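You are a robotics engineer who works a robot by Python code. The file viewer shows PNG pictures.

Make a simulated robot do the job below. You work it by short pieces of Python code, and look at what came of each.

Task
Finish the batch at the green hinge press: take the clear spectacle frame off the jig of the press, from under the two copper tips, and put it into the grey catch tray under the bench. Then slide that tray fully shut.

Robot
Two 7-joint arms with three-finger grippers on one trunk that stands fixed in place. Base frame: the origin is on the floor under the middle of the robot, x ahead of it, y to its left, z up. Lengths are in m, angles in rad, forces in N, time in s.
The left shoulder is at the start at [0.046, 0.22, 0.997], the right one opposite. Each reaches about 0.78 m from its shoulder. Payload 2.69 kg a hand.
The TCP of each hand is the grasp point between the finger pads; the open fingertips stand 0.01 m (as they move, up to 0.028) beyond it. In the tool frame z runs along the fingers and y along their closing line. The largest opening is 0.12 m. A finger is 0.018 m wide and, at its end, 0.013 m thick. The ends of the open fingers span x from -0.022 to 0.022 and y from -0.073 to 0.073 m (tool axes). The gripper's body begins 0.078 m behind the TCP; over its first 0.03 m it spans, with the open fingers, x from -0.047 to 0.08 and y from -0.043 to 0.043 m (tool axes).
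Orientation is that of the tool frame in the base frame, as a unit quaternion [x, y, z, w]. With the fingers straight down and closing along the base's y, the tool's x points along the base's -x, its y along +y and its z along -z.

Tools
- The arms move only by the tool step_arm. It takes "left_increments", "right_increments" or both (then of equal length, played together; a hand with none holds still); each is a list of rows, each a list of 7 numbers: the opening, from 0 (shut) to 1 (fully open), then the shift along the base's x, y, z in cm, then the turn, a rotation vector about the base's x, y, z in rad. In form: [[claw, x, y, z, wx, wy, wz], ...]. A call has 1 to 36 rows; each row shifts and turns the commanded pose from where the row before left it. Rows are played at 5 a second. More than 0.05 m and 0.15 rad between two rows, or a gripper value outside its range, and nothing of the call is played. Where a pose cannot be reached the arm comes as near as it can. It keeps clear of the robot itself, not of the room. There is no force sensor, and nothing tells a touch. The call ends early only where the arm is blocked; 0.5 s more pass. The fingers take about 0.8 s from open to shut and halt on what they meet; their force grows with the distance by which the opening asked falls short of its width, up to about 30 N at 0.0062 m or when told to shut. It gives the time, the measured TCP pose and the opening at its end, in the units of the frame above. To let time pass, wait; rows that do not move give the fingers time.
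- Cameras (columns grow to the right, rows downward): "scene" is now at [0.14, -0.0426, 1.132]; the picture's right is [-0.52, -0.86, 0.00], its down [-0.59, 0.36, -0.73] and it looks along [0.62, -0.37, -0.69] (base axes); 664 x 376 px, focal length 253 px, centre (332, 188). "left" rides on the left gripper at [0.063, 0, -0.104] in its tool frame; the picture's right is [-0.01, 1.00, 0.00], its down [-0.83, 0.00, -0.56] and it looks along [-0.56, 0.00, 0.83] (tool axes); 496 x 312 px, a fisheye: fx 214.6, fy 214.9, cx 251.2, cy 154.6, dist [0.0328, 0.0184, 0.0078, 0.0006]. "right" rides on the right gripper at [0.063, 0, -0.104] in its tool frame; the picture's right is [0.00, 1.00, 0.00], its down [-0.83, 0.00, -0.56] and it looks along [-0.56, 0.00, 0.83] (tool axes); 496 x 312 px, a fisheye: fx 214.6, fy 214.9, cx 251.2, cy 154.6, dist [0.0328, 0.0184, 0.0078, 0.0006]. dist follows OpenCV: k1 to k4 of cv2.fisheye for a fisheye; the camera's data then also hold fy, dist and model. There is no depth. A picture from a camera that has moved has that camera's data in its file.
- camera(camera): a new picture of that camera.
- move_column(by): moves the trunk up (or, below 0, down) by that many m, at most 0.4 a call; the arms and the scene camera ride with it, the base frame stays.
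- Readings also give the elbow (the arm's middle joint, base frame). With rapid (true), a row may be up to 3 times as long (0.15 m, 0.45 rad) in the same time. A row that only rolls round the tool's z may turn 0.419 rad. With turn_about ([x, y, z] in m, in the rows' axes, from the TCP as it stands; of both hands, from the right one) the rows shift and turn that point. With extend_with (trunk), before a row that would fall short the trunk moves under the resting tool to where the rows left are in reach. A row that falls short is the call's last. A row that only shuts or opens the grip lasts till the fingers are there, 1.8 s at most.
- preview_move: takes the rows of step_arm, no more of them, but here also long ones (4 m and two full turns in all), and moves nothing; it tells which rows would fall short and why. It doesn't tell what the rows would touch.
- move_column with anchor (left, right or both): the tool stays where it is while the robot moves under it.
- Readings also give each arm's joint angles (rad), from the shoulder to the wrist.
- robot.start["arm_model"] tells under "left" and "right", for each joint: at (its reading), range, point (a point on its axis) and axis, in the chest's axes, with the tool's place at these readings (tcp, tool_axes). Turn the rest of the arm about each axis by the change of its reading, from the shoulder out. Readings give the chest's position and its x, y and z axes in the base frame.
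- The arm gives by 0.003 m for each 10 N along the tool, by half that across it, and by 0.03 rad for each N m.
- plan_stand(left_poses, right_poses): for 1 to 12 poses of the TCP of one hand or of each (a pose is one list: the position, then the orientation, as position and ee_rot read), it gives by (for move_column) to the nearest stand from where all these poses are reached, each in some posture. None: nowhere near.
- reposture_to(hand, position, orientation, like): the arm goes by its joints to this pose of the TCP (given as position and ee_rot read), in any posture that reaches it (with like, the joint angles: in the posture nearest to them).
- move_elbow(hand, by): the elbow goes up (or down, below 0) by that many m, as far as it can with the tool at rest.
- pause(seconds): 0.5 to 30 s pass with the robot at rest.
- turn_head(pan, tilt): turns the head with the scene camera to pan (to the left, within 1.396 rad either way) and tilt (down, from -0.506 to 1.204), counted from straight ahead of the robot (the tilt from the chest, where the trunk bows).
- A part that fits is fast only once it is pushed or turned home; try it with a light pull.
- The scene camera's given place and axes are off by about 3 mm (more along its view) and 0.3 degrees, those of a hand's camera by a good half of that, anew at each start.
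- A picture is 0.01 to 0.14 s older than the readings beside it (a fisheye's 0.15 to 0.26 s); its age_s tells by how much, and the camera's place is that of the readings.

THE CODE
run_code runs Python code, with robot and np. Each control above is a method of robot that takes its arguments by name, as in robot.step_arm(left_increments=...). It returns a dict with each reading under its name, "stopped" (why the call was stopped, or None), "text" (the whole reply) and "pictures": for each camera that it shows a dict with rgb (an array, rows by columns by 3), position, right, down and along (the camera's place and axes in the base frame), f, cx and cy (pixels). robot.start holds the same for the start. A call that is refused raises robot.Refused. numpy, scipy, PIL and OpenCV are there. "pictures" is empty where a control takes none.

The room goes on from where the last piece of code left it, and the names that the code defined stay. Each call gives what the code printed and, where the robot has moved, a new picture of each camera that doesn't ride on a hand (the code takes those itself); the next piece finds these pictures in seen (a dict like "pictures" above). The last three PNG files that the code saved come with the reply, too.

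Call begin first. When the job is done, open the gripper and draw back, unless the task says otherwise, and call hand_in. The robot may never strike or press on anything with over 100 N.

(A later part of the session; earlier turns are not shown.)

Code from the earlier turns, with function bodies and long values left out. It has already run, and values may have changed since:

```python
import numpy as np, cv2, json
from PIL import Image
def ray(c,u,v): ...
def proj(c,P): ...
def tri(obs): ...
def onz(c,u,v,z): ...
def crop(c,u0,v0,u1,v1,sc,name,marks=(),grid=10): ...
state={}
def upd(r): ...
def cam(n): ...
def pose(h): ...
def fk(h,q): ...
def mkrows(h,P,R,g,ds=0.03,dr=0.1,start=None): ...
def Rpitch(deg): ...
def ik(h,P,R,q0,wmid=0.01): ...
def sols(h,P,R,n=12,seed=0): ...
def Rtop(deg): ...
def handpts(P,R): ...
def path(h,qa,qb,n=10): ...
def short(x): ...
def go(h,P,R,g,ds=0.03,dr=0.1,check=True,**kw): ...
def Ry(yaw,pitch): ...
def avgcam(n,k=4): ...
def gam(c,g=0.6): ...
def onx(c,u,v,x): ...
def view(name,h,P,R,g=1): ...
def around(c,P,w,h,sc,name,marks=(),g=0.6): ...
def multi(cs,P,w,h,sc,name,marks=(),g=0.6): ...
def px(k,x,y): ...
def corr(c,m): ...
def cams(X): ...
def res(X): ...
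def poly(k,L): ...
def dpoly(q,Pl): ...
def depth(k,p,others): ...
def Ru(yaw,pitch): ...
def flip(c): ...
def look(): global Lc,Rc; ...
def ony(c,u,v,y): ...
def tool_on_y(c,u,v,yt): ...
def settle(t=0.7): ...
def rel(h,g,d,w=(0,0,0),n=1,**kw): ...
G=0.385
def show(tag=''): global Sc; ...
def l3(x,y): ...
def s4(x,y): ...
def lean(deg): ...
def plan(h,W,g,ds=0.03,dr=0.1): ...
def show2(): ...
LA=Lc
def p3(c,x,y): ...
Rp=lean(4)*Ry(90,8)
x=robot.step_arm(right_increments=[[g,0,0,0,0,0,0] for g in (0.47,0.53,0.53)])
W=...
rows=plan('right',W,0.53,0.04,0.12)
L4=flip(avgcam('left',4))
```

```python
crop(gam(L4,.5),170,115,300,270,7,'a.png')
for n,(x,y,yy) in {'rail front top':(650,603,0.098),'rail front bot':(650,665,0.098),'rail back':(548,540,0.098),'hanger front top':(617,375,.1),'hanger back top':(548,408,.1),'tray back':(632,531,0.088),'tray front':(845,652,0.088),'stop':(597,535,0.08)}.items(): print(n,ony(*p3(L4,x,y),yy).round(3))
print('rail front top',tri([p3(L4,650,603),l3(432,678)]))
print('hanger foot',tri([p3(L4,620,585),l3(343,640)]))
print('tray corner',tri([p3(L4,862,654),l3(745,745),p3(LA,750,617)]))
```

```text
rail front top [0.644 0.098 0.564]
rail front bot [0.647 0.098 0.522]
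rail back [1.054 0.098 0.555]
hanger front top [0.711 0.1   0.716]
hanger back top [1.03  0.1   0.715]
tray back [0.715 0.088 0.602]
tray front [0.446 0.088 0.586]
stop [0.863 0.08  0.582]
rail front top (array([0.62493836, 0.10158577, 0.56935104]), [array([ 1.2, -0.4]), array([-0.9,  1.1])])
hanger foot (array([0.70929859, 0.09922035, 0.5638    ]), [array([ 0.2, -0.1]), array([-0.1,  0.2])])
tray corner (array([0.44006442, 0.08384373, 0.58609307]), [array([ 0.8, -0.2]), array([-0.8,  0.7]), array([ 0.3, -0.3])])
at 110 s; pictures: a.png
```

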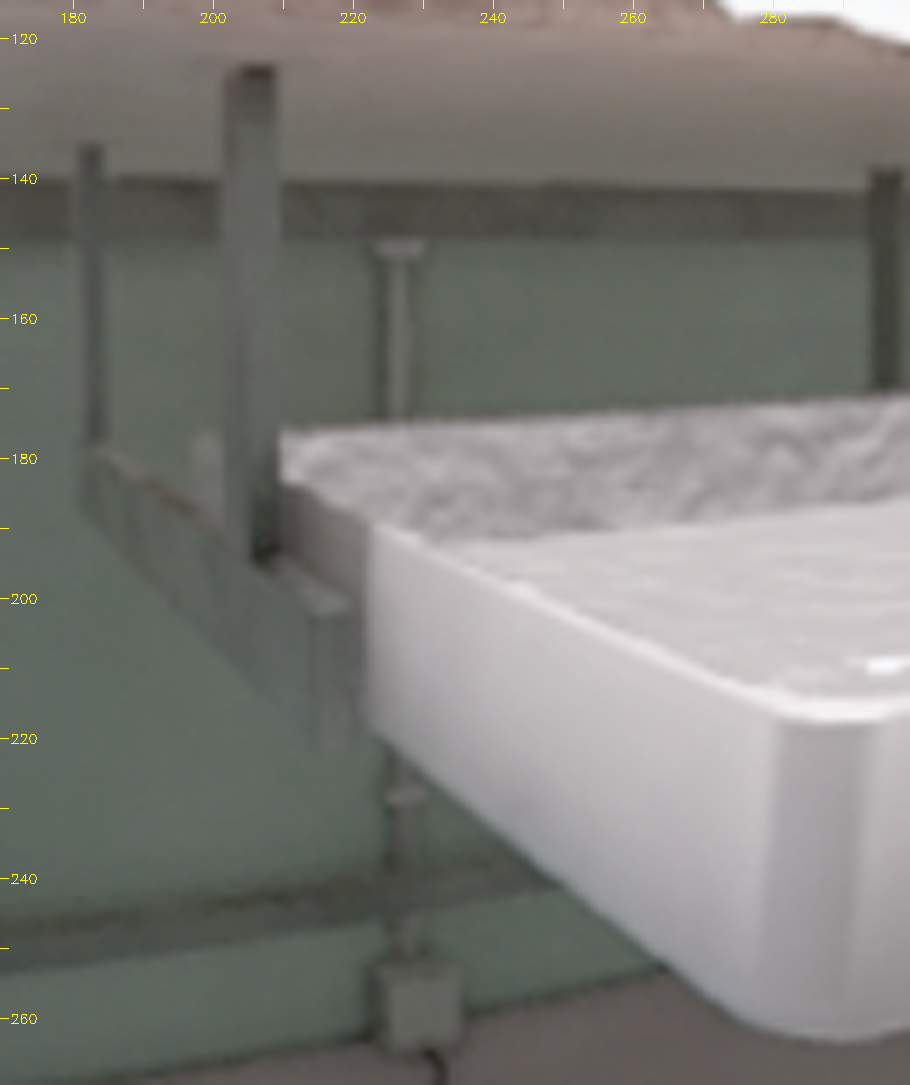

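```python
Rq=Ry(0,75)
W=[((0.37,-0.16,0.63),Ry(10,58)),((0.38,-0.15,0.57),Rq)]
rows=plan('right',W,0.0,0.025,0.1); t=robot.preview_move(right_increments=rows)['text']; print(len(rows),t)
if 'every row' in t:
    x=robot.step_arm(right_increments=rows); upd(x); short(x); settle()
print(pose('right')[0],state['right_joint angles'],state['right_elbow'],state['chest position'])
q=np.array(state['right_joint angles'])
for xx in (0.45,0.55,0.62,0.66):
    q,ep,er,m=ik('right',np.array((xx,-0.15,0.567)),Rq,q,0.02); print(xx,q.round(2),round(ep,4),fk('right',q)[2][3].round(2))
print(robot.preview_move(right_increments=mkrows('right',(0.66,-0.15,0.567),Rq,0,0.02))['text'])
look(); Image.fromarray(gam(Lc,.7)['rgb']).resize((1488,936),Image.LANCZOS).save('a.png'); Image.fromarray(gam(Rc,.9)['rgb']).resize((1488,936),Image.LANCZOS).save('b.png')
```

```text
9 every row is in reach
t 111.9 stopped None ["right joints allow a turn about the tool's z of: [0.873, -6.283]"]
[ 0.379  -0.1491  0.5703] [1.326, 0.422, 0.728, 1.777, -0.574, 1.778, 2.381] [0.2469, -0.3242, 0.8177] [0.0268, -0.0005, 1.0068]
0.45 [ 0.91  0.61  1.52  1.62 -0.9   1.23  2.02] 0.0 [ 0.17 -0.36  0.78]
0.55 [ 1.08  0.47  1.55  1.3  -0.79  1.01  2.09] 0.0 [ 0.21 -0.33  0.79]
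0.62 [ 1.18  0.31  1.56  0.93 -0.8   0.8   2.2 ] 0.0 [ 0.24 -0.28  0.79]
0.66 [ 1.23  0.14  1.55  0.56 -0.91  0.63  2.39] 0.0 [ 0.26 -0.23  0.8 ]
every row is in reach
at 113 s; pictures: scene, a.png, b.png
```

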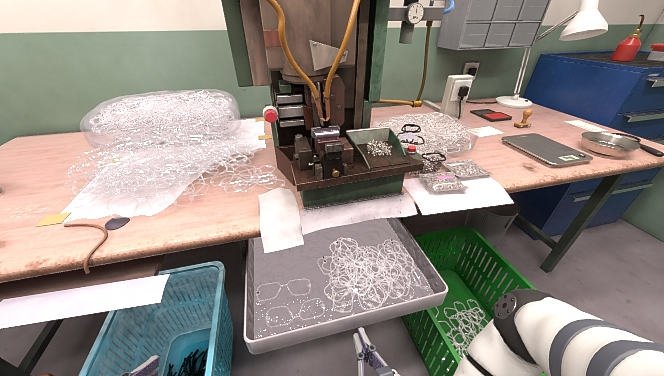

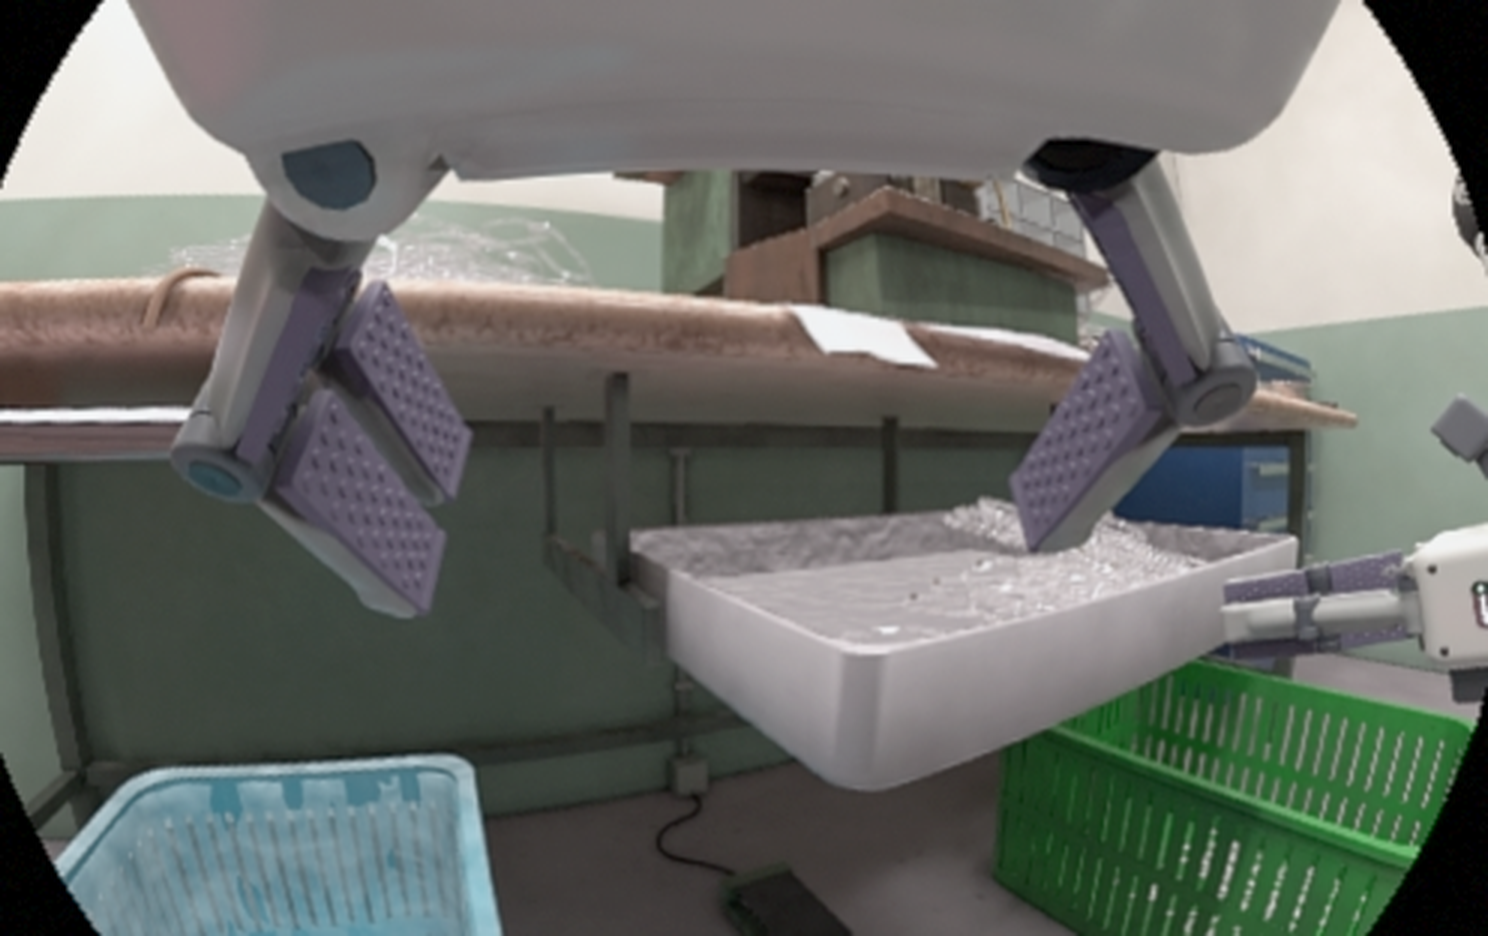

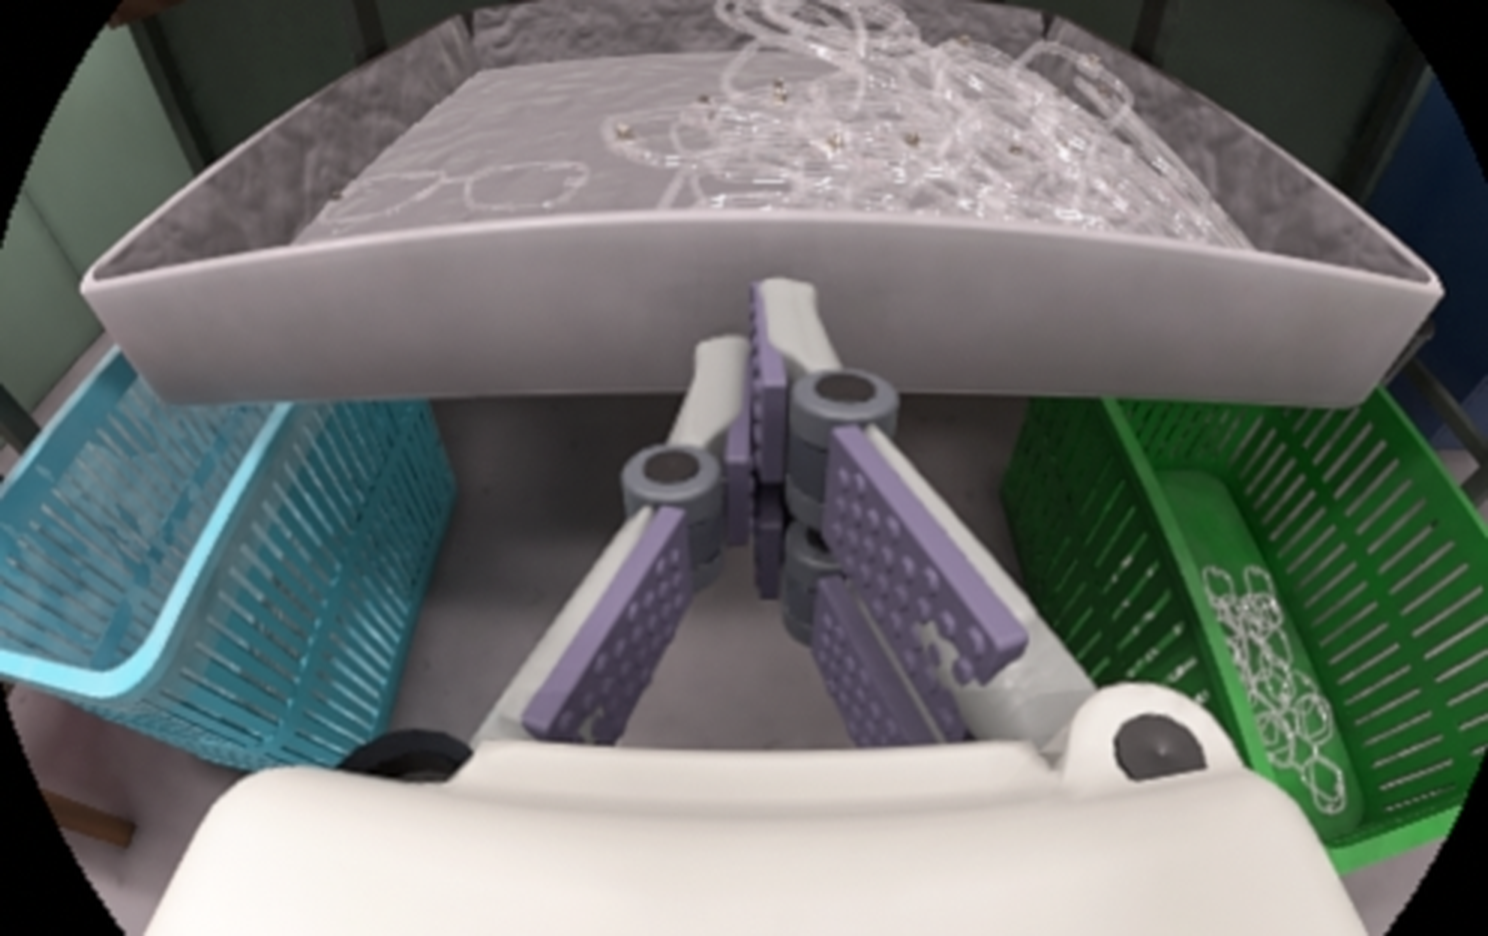

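```python
Rq=Ry(0,82)
go('right',np.array((0.392,-0.151,0.551)),Rq,0.0,ds=0.01); settle()
p0=pose('right')[0].copy(); cmdx=p0[0]
def push(d,n):
    global cmdx
    x=robot.step_arm(right_increments=[[0,d*100/n,0,0,0,0,0]]*n); upd(x); cmdx+=d
    ex=[l for l in x['text'].split('\n') if not l.startswith(('left_','right_','time_s','trunk travel','chest','head pan','right joints allow'))]
    settle(0.5); p,R=pose('right'); print('cmd',round(cmdx,4),'tcp',p,'lag',round(cmdx-p[0],4),'z',R.as_matrix()[:,2].round(3),'chest',state['chest position'],'w',state['right_gripper_width'],x['stopped'],ex); return cmdx-p[0]
push(0.024,6); push(0.03,6)
def show3():
    look(); crop(gam(Lc,.6),160,100,460,280,4,'a.png'); Image.fromarray(gam(Rc,.9)['rgb']).resize((992,624),Image.LANCZOS).save('b.png')
show3()
```

```text
t 113.7 stopped None ["right joints allow a turn about the tool's z of: [0.698, -6.283]"]
right [ 0.392  -0.1523  0.5516] err [ 0.     -0.0013  0.0006] 0.003 w 0.0 q [1.243, 0.363, 0.721, 1.545, -0.648, 1.775, 2.473]
cmd 0.4162 tcp [ 0.4138 -0.1521  0.5519] lag 0.0024 z [ 0.99   0.002 -0.141] chest [0.0266, -0.0006, 1.0068] w 0.0 None []
cmd 0.4462 tcp [ 0.446  -0.1525  0.5507] lag 0.0002 z [ 0.991 -0.001 -0.137] chest [0.0266, -0.0005, 1.0068] w 0.0 None []
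at 119 s; pictures: scene, a.png, b.png
```

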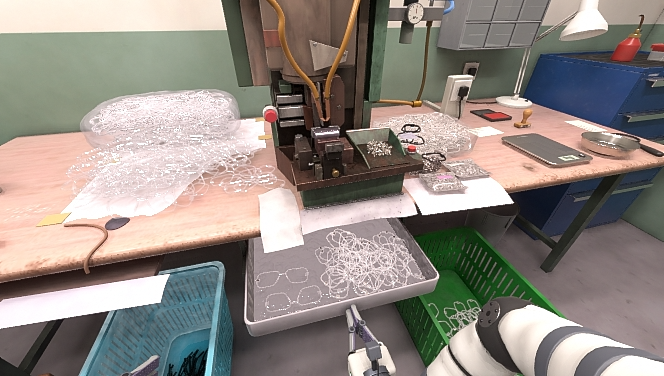

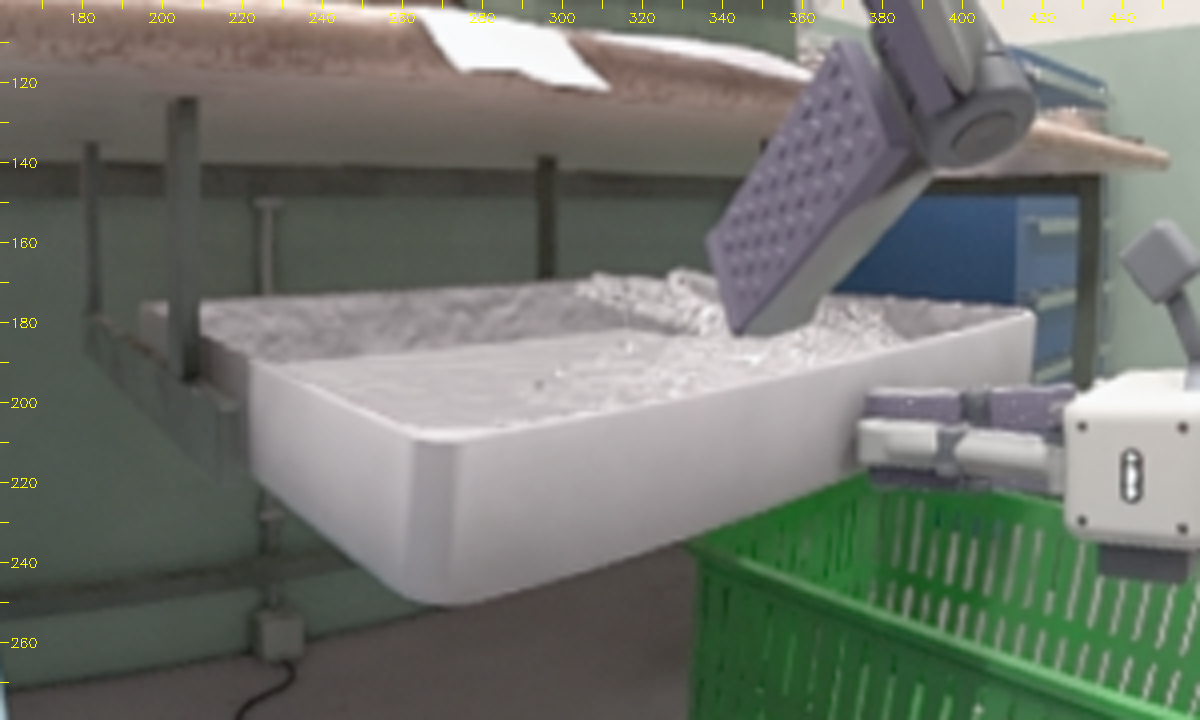

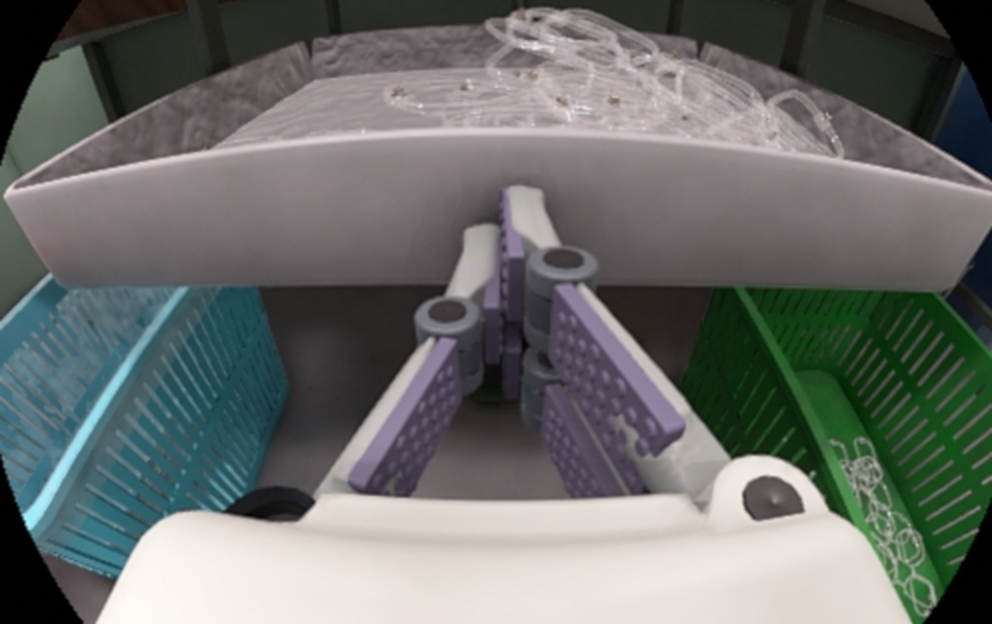

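```python
while cmdx<0.55:
    lag=push(0.01,2)
    if lag>0.004: break
show3()
```

```text
cmd 0.4562 tcp [ 0.4549 -0.153   0.5505] lag 0.0013 z [ 0.99  -0.003 -0.14 ] chest [0.0267, -0.0006, 1.0068] w 0.0 None []
cmd 0.4662 tcp [ 0.4651 -0.1525  0.55  ] lag 0.0011 z [ 0.99   0.    -0.141] chest [0.0267, -0.0005, 1.0068] w 0.0 None []
cmd 0.4762 tcp [ 0.4754 -0.1523  0.5523] lag 0.0008 z [ 0.99  -0.003 -0.141] chest [0.0267, -0.0006, 1.0068] w 0.0 None []
cmd 0.4862 tcp [ 0.4846 -0.1514  0.552 ] lag 0.0016 z [ 0.99  -0.004 -0.14 ] chest [0.0267, -0.0006, 1.0068] w 0.0 None []
cmd 0.4962 tcp [ 0.4941 -0.153   0.5501] lag 0.0021 z [ 0.99  -0.004 -0.14 ] chest [0.0266, -0.0006, 1.0068] w 0.0 None []
cmd 0.5062 tcp [ 0.505  -0.1513  0.5515] lag 0.0012 z [ 0.99  -0.005 -0.14 ] chest [0.0267, -0.0006, 1.0068] w 0.0 None []
cmd 0.5162 tcp [ 0.5155 -0.1522  0.552 ] lag 0.0007 z [ 0.991 -0.003 -0.137] chest [0.0266, -0.0005, 1.0068] w 0.0 None []
cmd 0.5262 tcp [ 0.5247 -0.1528  0.5515] lag 0.0015 z [ 0.991  0.002 -0.137] chest [0.0266, -0.0004, 1.0068] w 0.0 None []
cmd 0.5362 tcp [ 0.5344 -0.1526  0.5512] lag 0.0018 z [ 0.991  0.    -0.137] chest [0.0266, -0.0005, 1.0068] w 0.0 None []
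cmd 0.5462 tcp [ 0.5444 -0.1529  0.5512] lag 0.0018 z [ 0.99  -0.001 -0.14 ] chest [0.0267, -0.0005, 1.0068] w 0.0 None []
cmd 0.5562 tcp [ 0.5555 -0.1517  0.5523] lag 0.0007 z [ 0.991  0.004 -0.137] chest [0.0266, -0.0004, 1.0068] w 0.0 None []
at 133 s; pictures: scene, a.png, b.png
```

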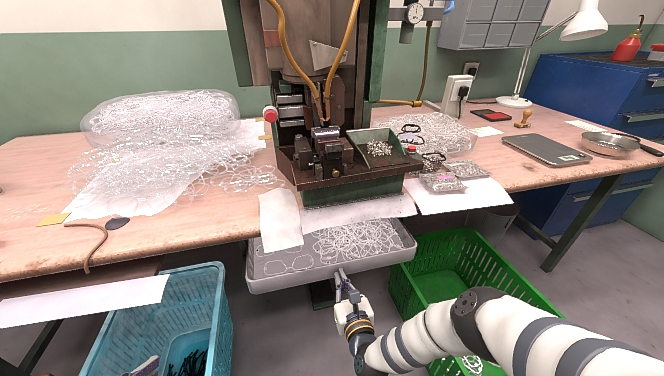

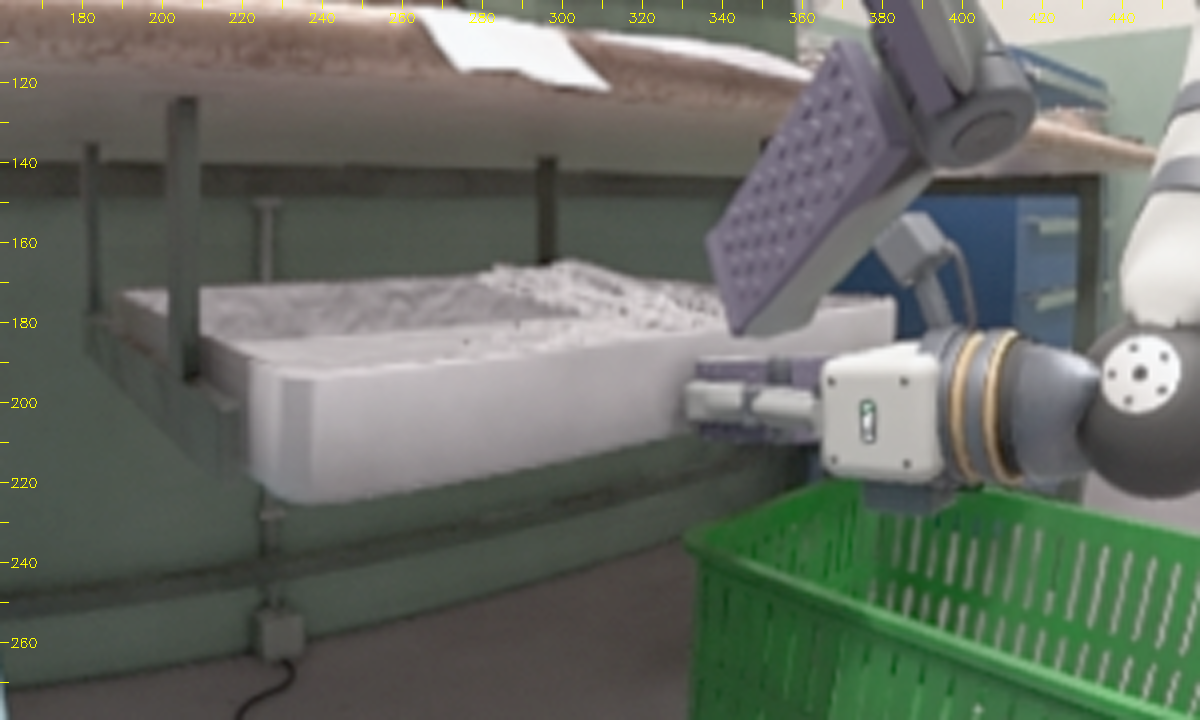

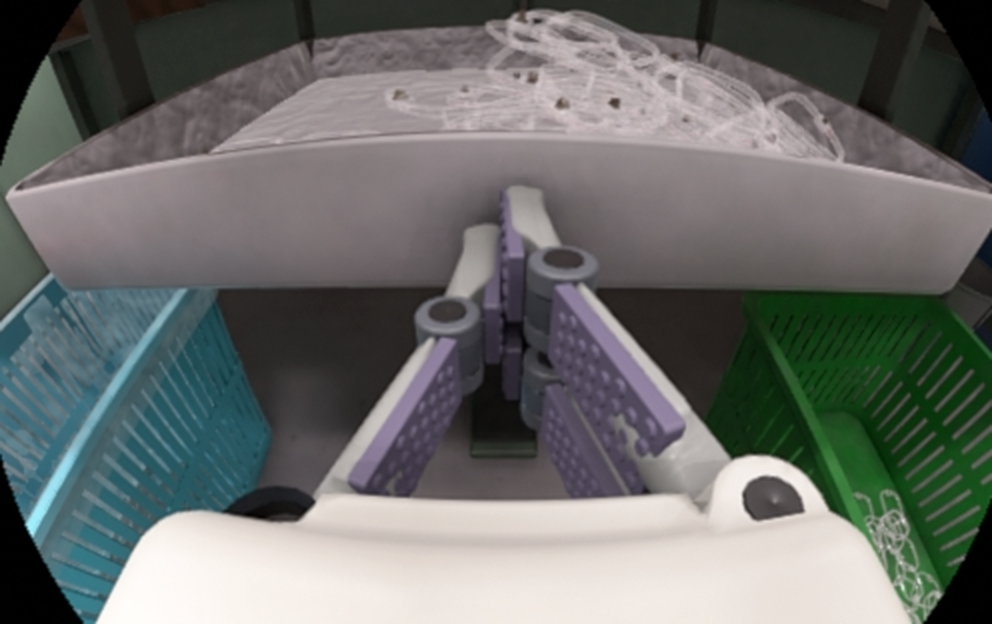

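```python
def trayx():
    c=cam('scene'); g=c['rgb'].astype(float).mean(2); xs=[]
    for u in range(270,326,3):
        # expected lower front edge
        vs=np.arange(240,310); col=cv2.GaussianBlur(g[:,u-1:u+2].mean(1).reshape(-1,1),(1,3),0.7).ravel()
        ex=np.array([onz(c,u,v,0.531)[0] for v in vs]); guess=pose('right')[0][0]+0.031 if TG is None else TG
        ok=vs[np.abs(ex-guess)<0.025]; d=col[ok-1]-col[ok+1]; i=ok[np.argmax(d)]
        a,b,e=[col[j-1]-col[j+1] for j in (i-1,i,i+1)]; v=i+0.5*(a-e)/(a-2*b+e)
        xs.append(onz(c,u,v,0.531)[0])
    return round(float(np.median(xs)),4),round(float(np.std(xs)),4)
TG=None
print(trayx()); hist=[trayx()[0]]
while cmdx<0.60:
    lag=push(0.005,2); t=trayx(); print('   tray',t); hist.append(t[0])
    if lag>0.0045 or (len(hist)>2 and hist[-1]-hist[-3]<0.004): break
show3()
```

```text
(0.5879, 0.0002)
cmd 0.5612 tcp [ 0.5619 -0.1533  0.552 ] lag -0.0007 z [ 0.991  0.002 -0.137] chest [0.0265, -0.0005, 1.0068] w 0.0 None []
   tray (0.5934, 0.0003)
cmd 0.5662 tcp [ 0.565  -0.1515  0.5504] lag 0.0012 z [ 0.991  0.003 -0.137] chest [0.0266, -0.0005, 1.0068] w 0.0 None []
   tray (0.5966, 0.0003)
cmd 0.5712 tcp [ 0.5689 -0.1531  0.5516] lag 0.0023 z [ 0.991 -0.001 -0.137] chest [0.0266, -0.0005, 1.0068] w 0.0 None []
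   tray (0.6013, 0.0003)
cmd 0.5762 tcp [ 0.5736 -0.1514  0.5517] lag 0.0026 z [ 0.99  -0.001 -0.14 ] chest [0.0266, -0.0005, 1.0068] w 0.0 None []
   tray (0.6061, 0.0003)
cmd 0.5812 tcp [ 0.5776 -0.1524  0.5509] lag 0.0036 z [ 0.991 -0.001 -0.137] chest [0.0262, 0.0, 1.0069] w 0.0 None []
   tray (0.6083, 0.0003)
cmd 0.5862 tcp [ 0.5778 -0.1524  0.5507] lag 0.0084 z [ 0.992 -0.003 -0.126] chest [0.0262, 0.0003, 1.0076] w 0.0 None []
   tray (0.6082, 0.0003)
at 140 s; pictures: scene, a.png, b.png
```

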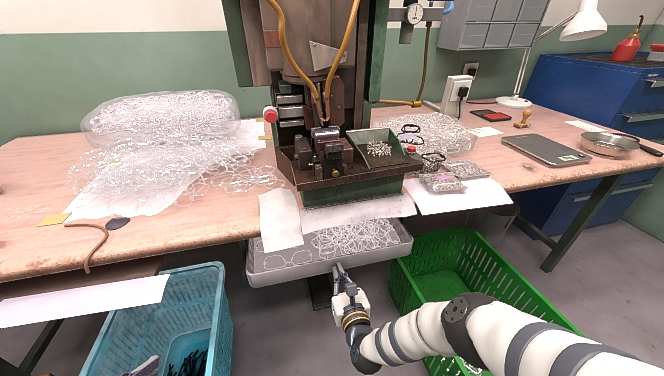

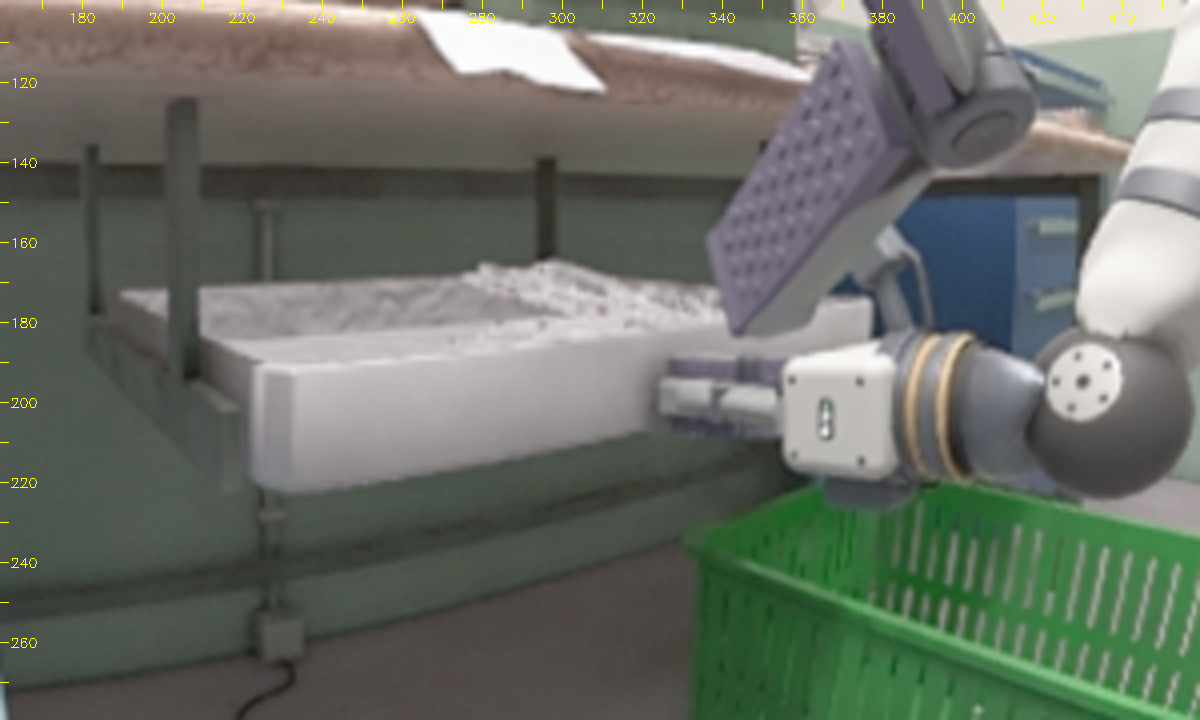

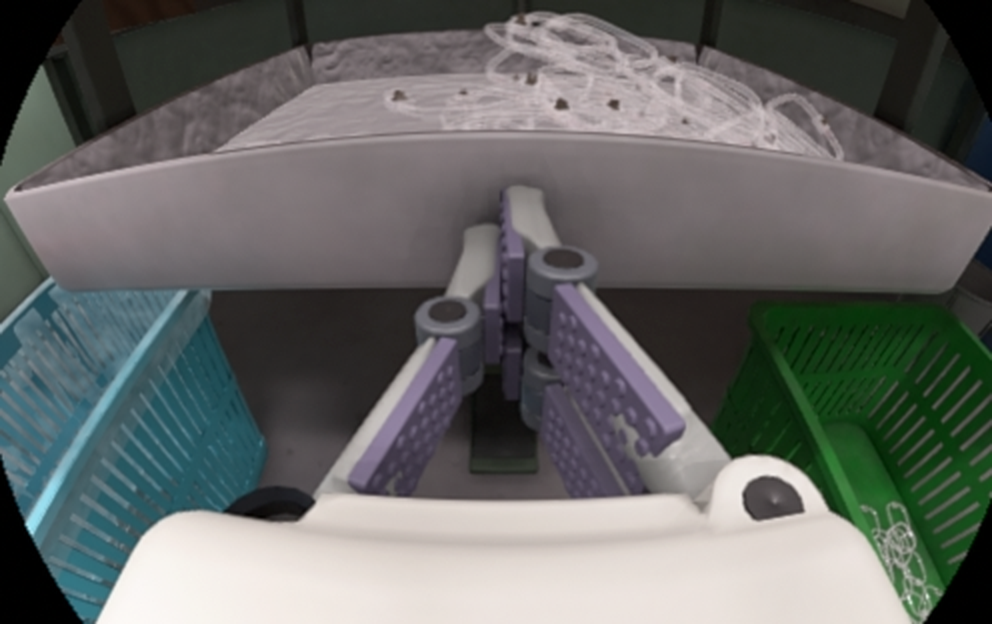

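```python
push(0.004,2); print('tray',trayx())
push(-0.012,3); print('tray',trayx())
push(-0.03,4); TG=0.608; print('tray',trayx())
show3()
```

```text
cmd 0.5902 tcp [ 0.5772 -0.1517  0.5511] lag 0.013 z [ 0.993 -0.003 -0.119] chest [0.0239, 0.0, 1.007] w 0.0 None []
tray (0.6082, 0.0003)
cmd 0.5782 tcp [ 0.5766 -0.1523  0.5504] lag 0.0016 z [ 0.991  0.    -0.137] chest [0.026, -0.0002, 1.0076] w 0.0 None []
tray (0.6083, 0.0003)
cmd 0.5482 tcp [ 0.5497 -0.152   0.5512] lag -0.0015 z [ 0.99   0.002 -0.14 ] chest [0.0263, -0.0002, 1.0076] w 0.0 None []
tray (0.6083, 0.0003)
at 144 s; pictures: scene, a.png, b.png
```

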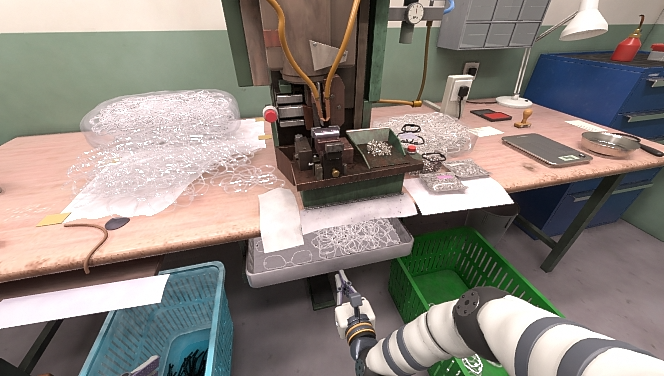

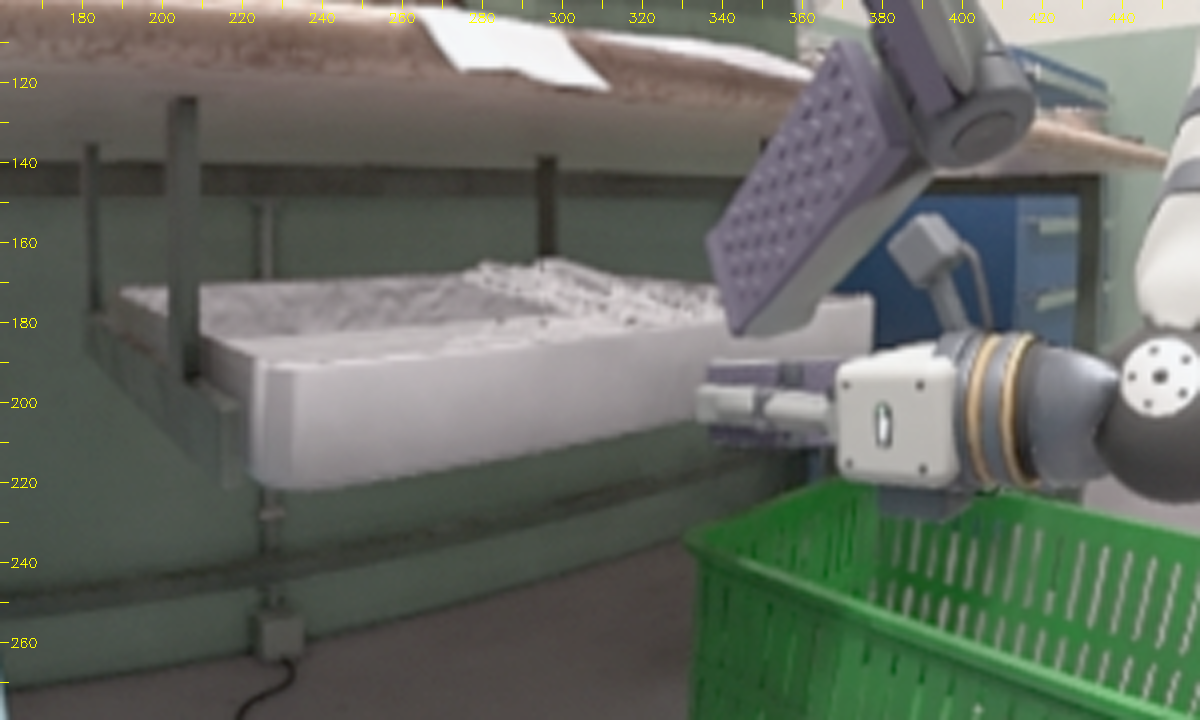

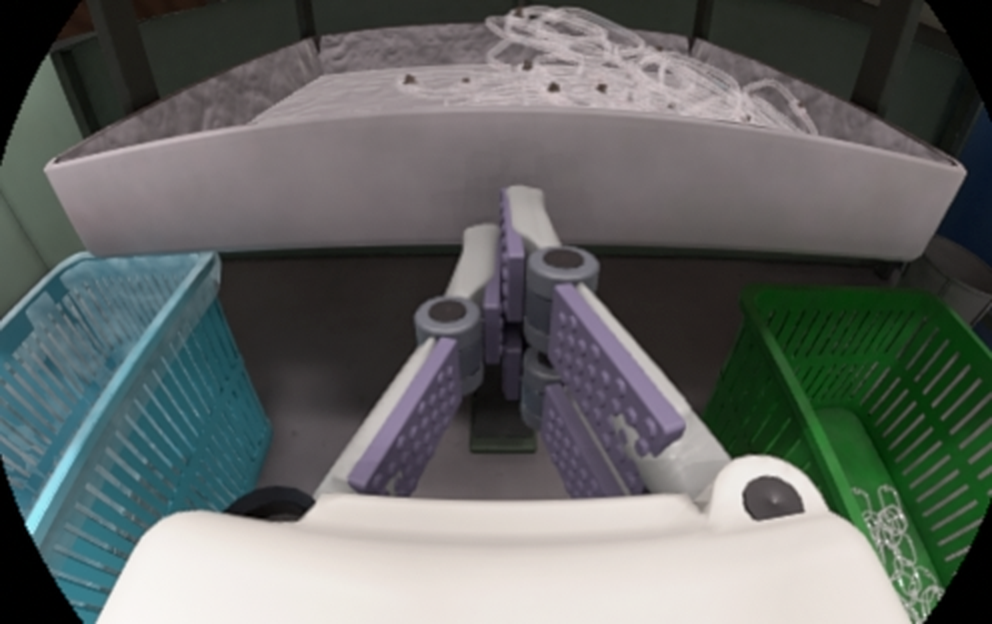

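```python
go('right',np.array((0.45,-0.17,0.58)),Ry(0,75),0.0)
go('right',np.array((0.42,-0.26,0.70)),Ry(5,55),1.0); settle(2.0)
print('tray',trayx(),state['right_gripper_width'],state['left_gripper_width'])
Sf=avgcam('scene',3); crop(Sf,220,100,440,310,5,'a.png')
Rf=avgcam('right',3); Image.fromarray(gam(Rf,.9)['rgb']).resize((1240,780),Image.LANCZOS).save('b.png')
x=robot.turn_head(pan=-0.25,tilt=0.3); upd(x); short(x); c=cam('scene'); Image.fromarray(c['rgb']).resize((1328,752),Image.LANCZOS).save('c.png')
x=robot.turn_head(pan=-0.543,tilt=0.757); upd(x); short(x)
```

```text
t 145.2 stopped None ["right joints allow a turn about the tool's z of: [0.873, -6.283]"]
right [ 0.4505 -0.1718  0.5811] err [ 0.0005 -0.0018  0.0011] 0.002 w 0.0 q [1.454, 0.485, 0.757, 1.7, -0.531, 1.56, 2.417]
t 147.0 stopped None ["right joints allow a turn about the tool's z of: [1.222, -3.665]"]
right [ 0.4184 -0.2599  0.6995] err [-0.0016  0.0001 -0.0005] 0.005 w 0.12 q [2.208, 1.079, 0.463, 2.368, -0.253, 1.072, 2.072]
tray (0.6081, 0.0003) 0.12 0.1199
t 150.2 stopped None []
t 151.5 stopped None []
at 151 s; pictures: scene, a.png, b.png, c.png
```

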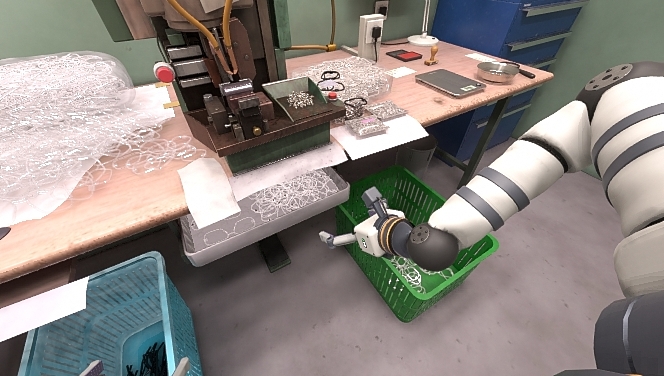

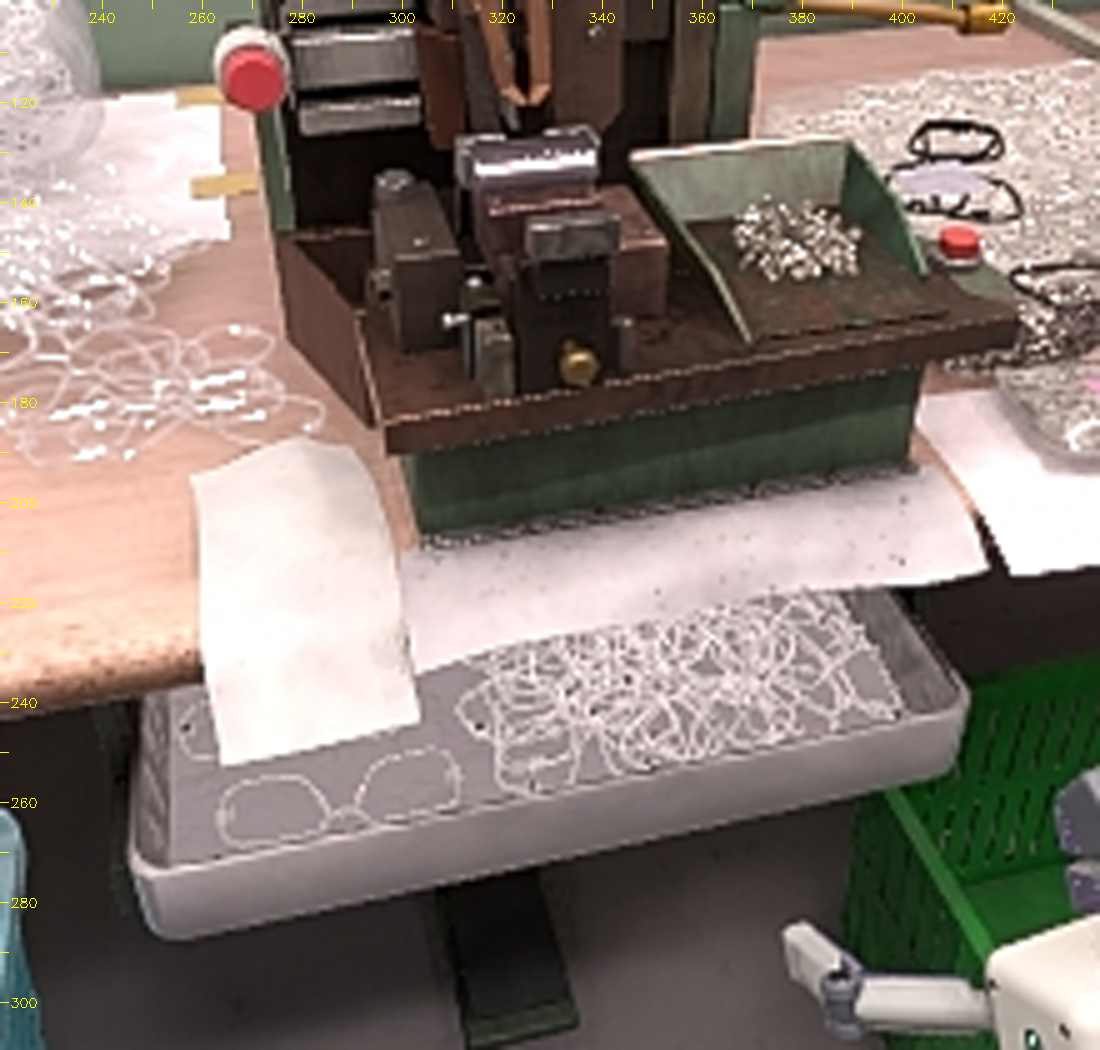

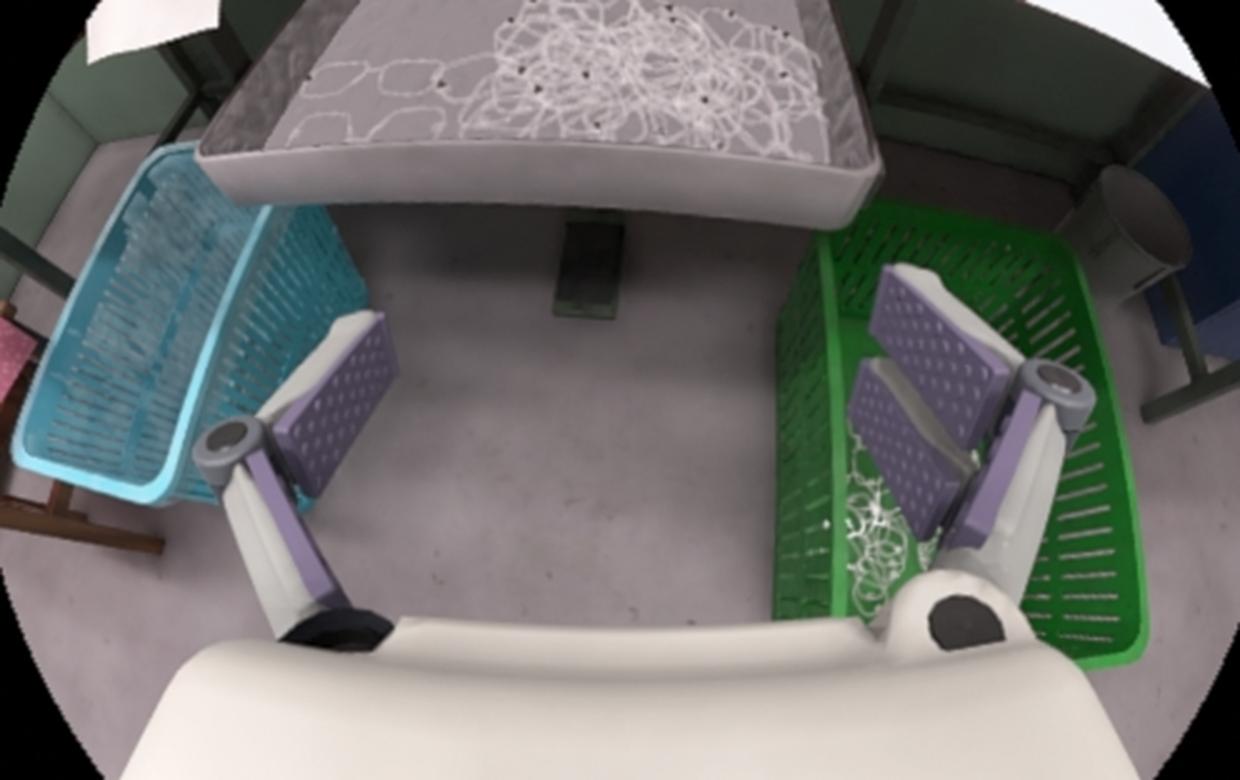

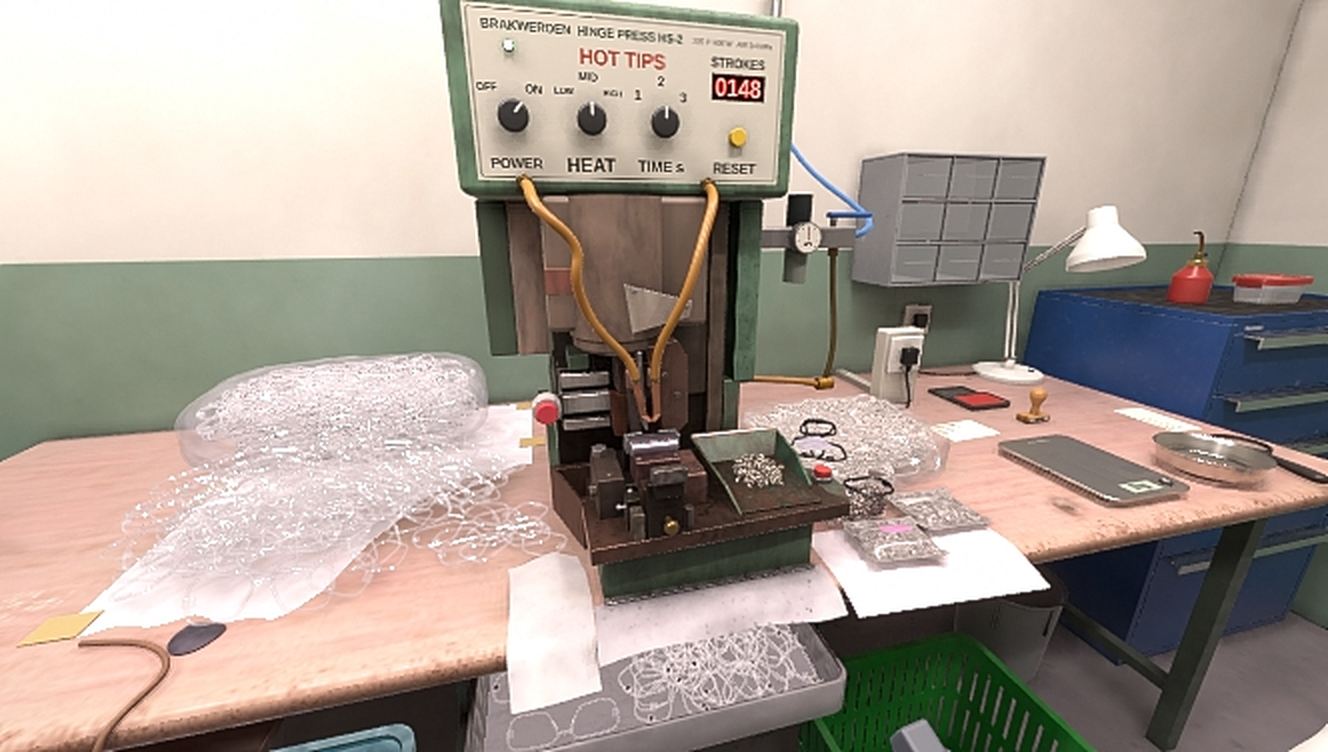

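Request:
hand_in()

```text
Handed in.
```

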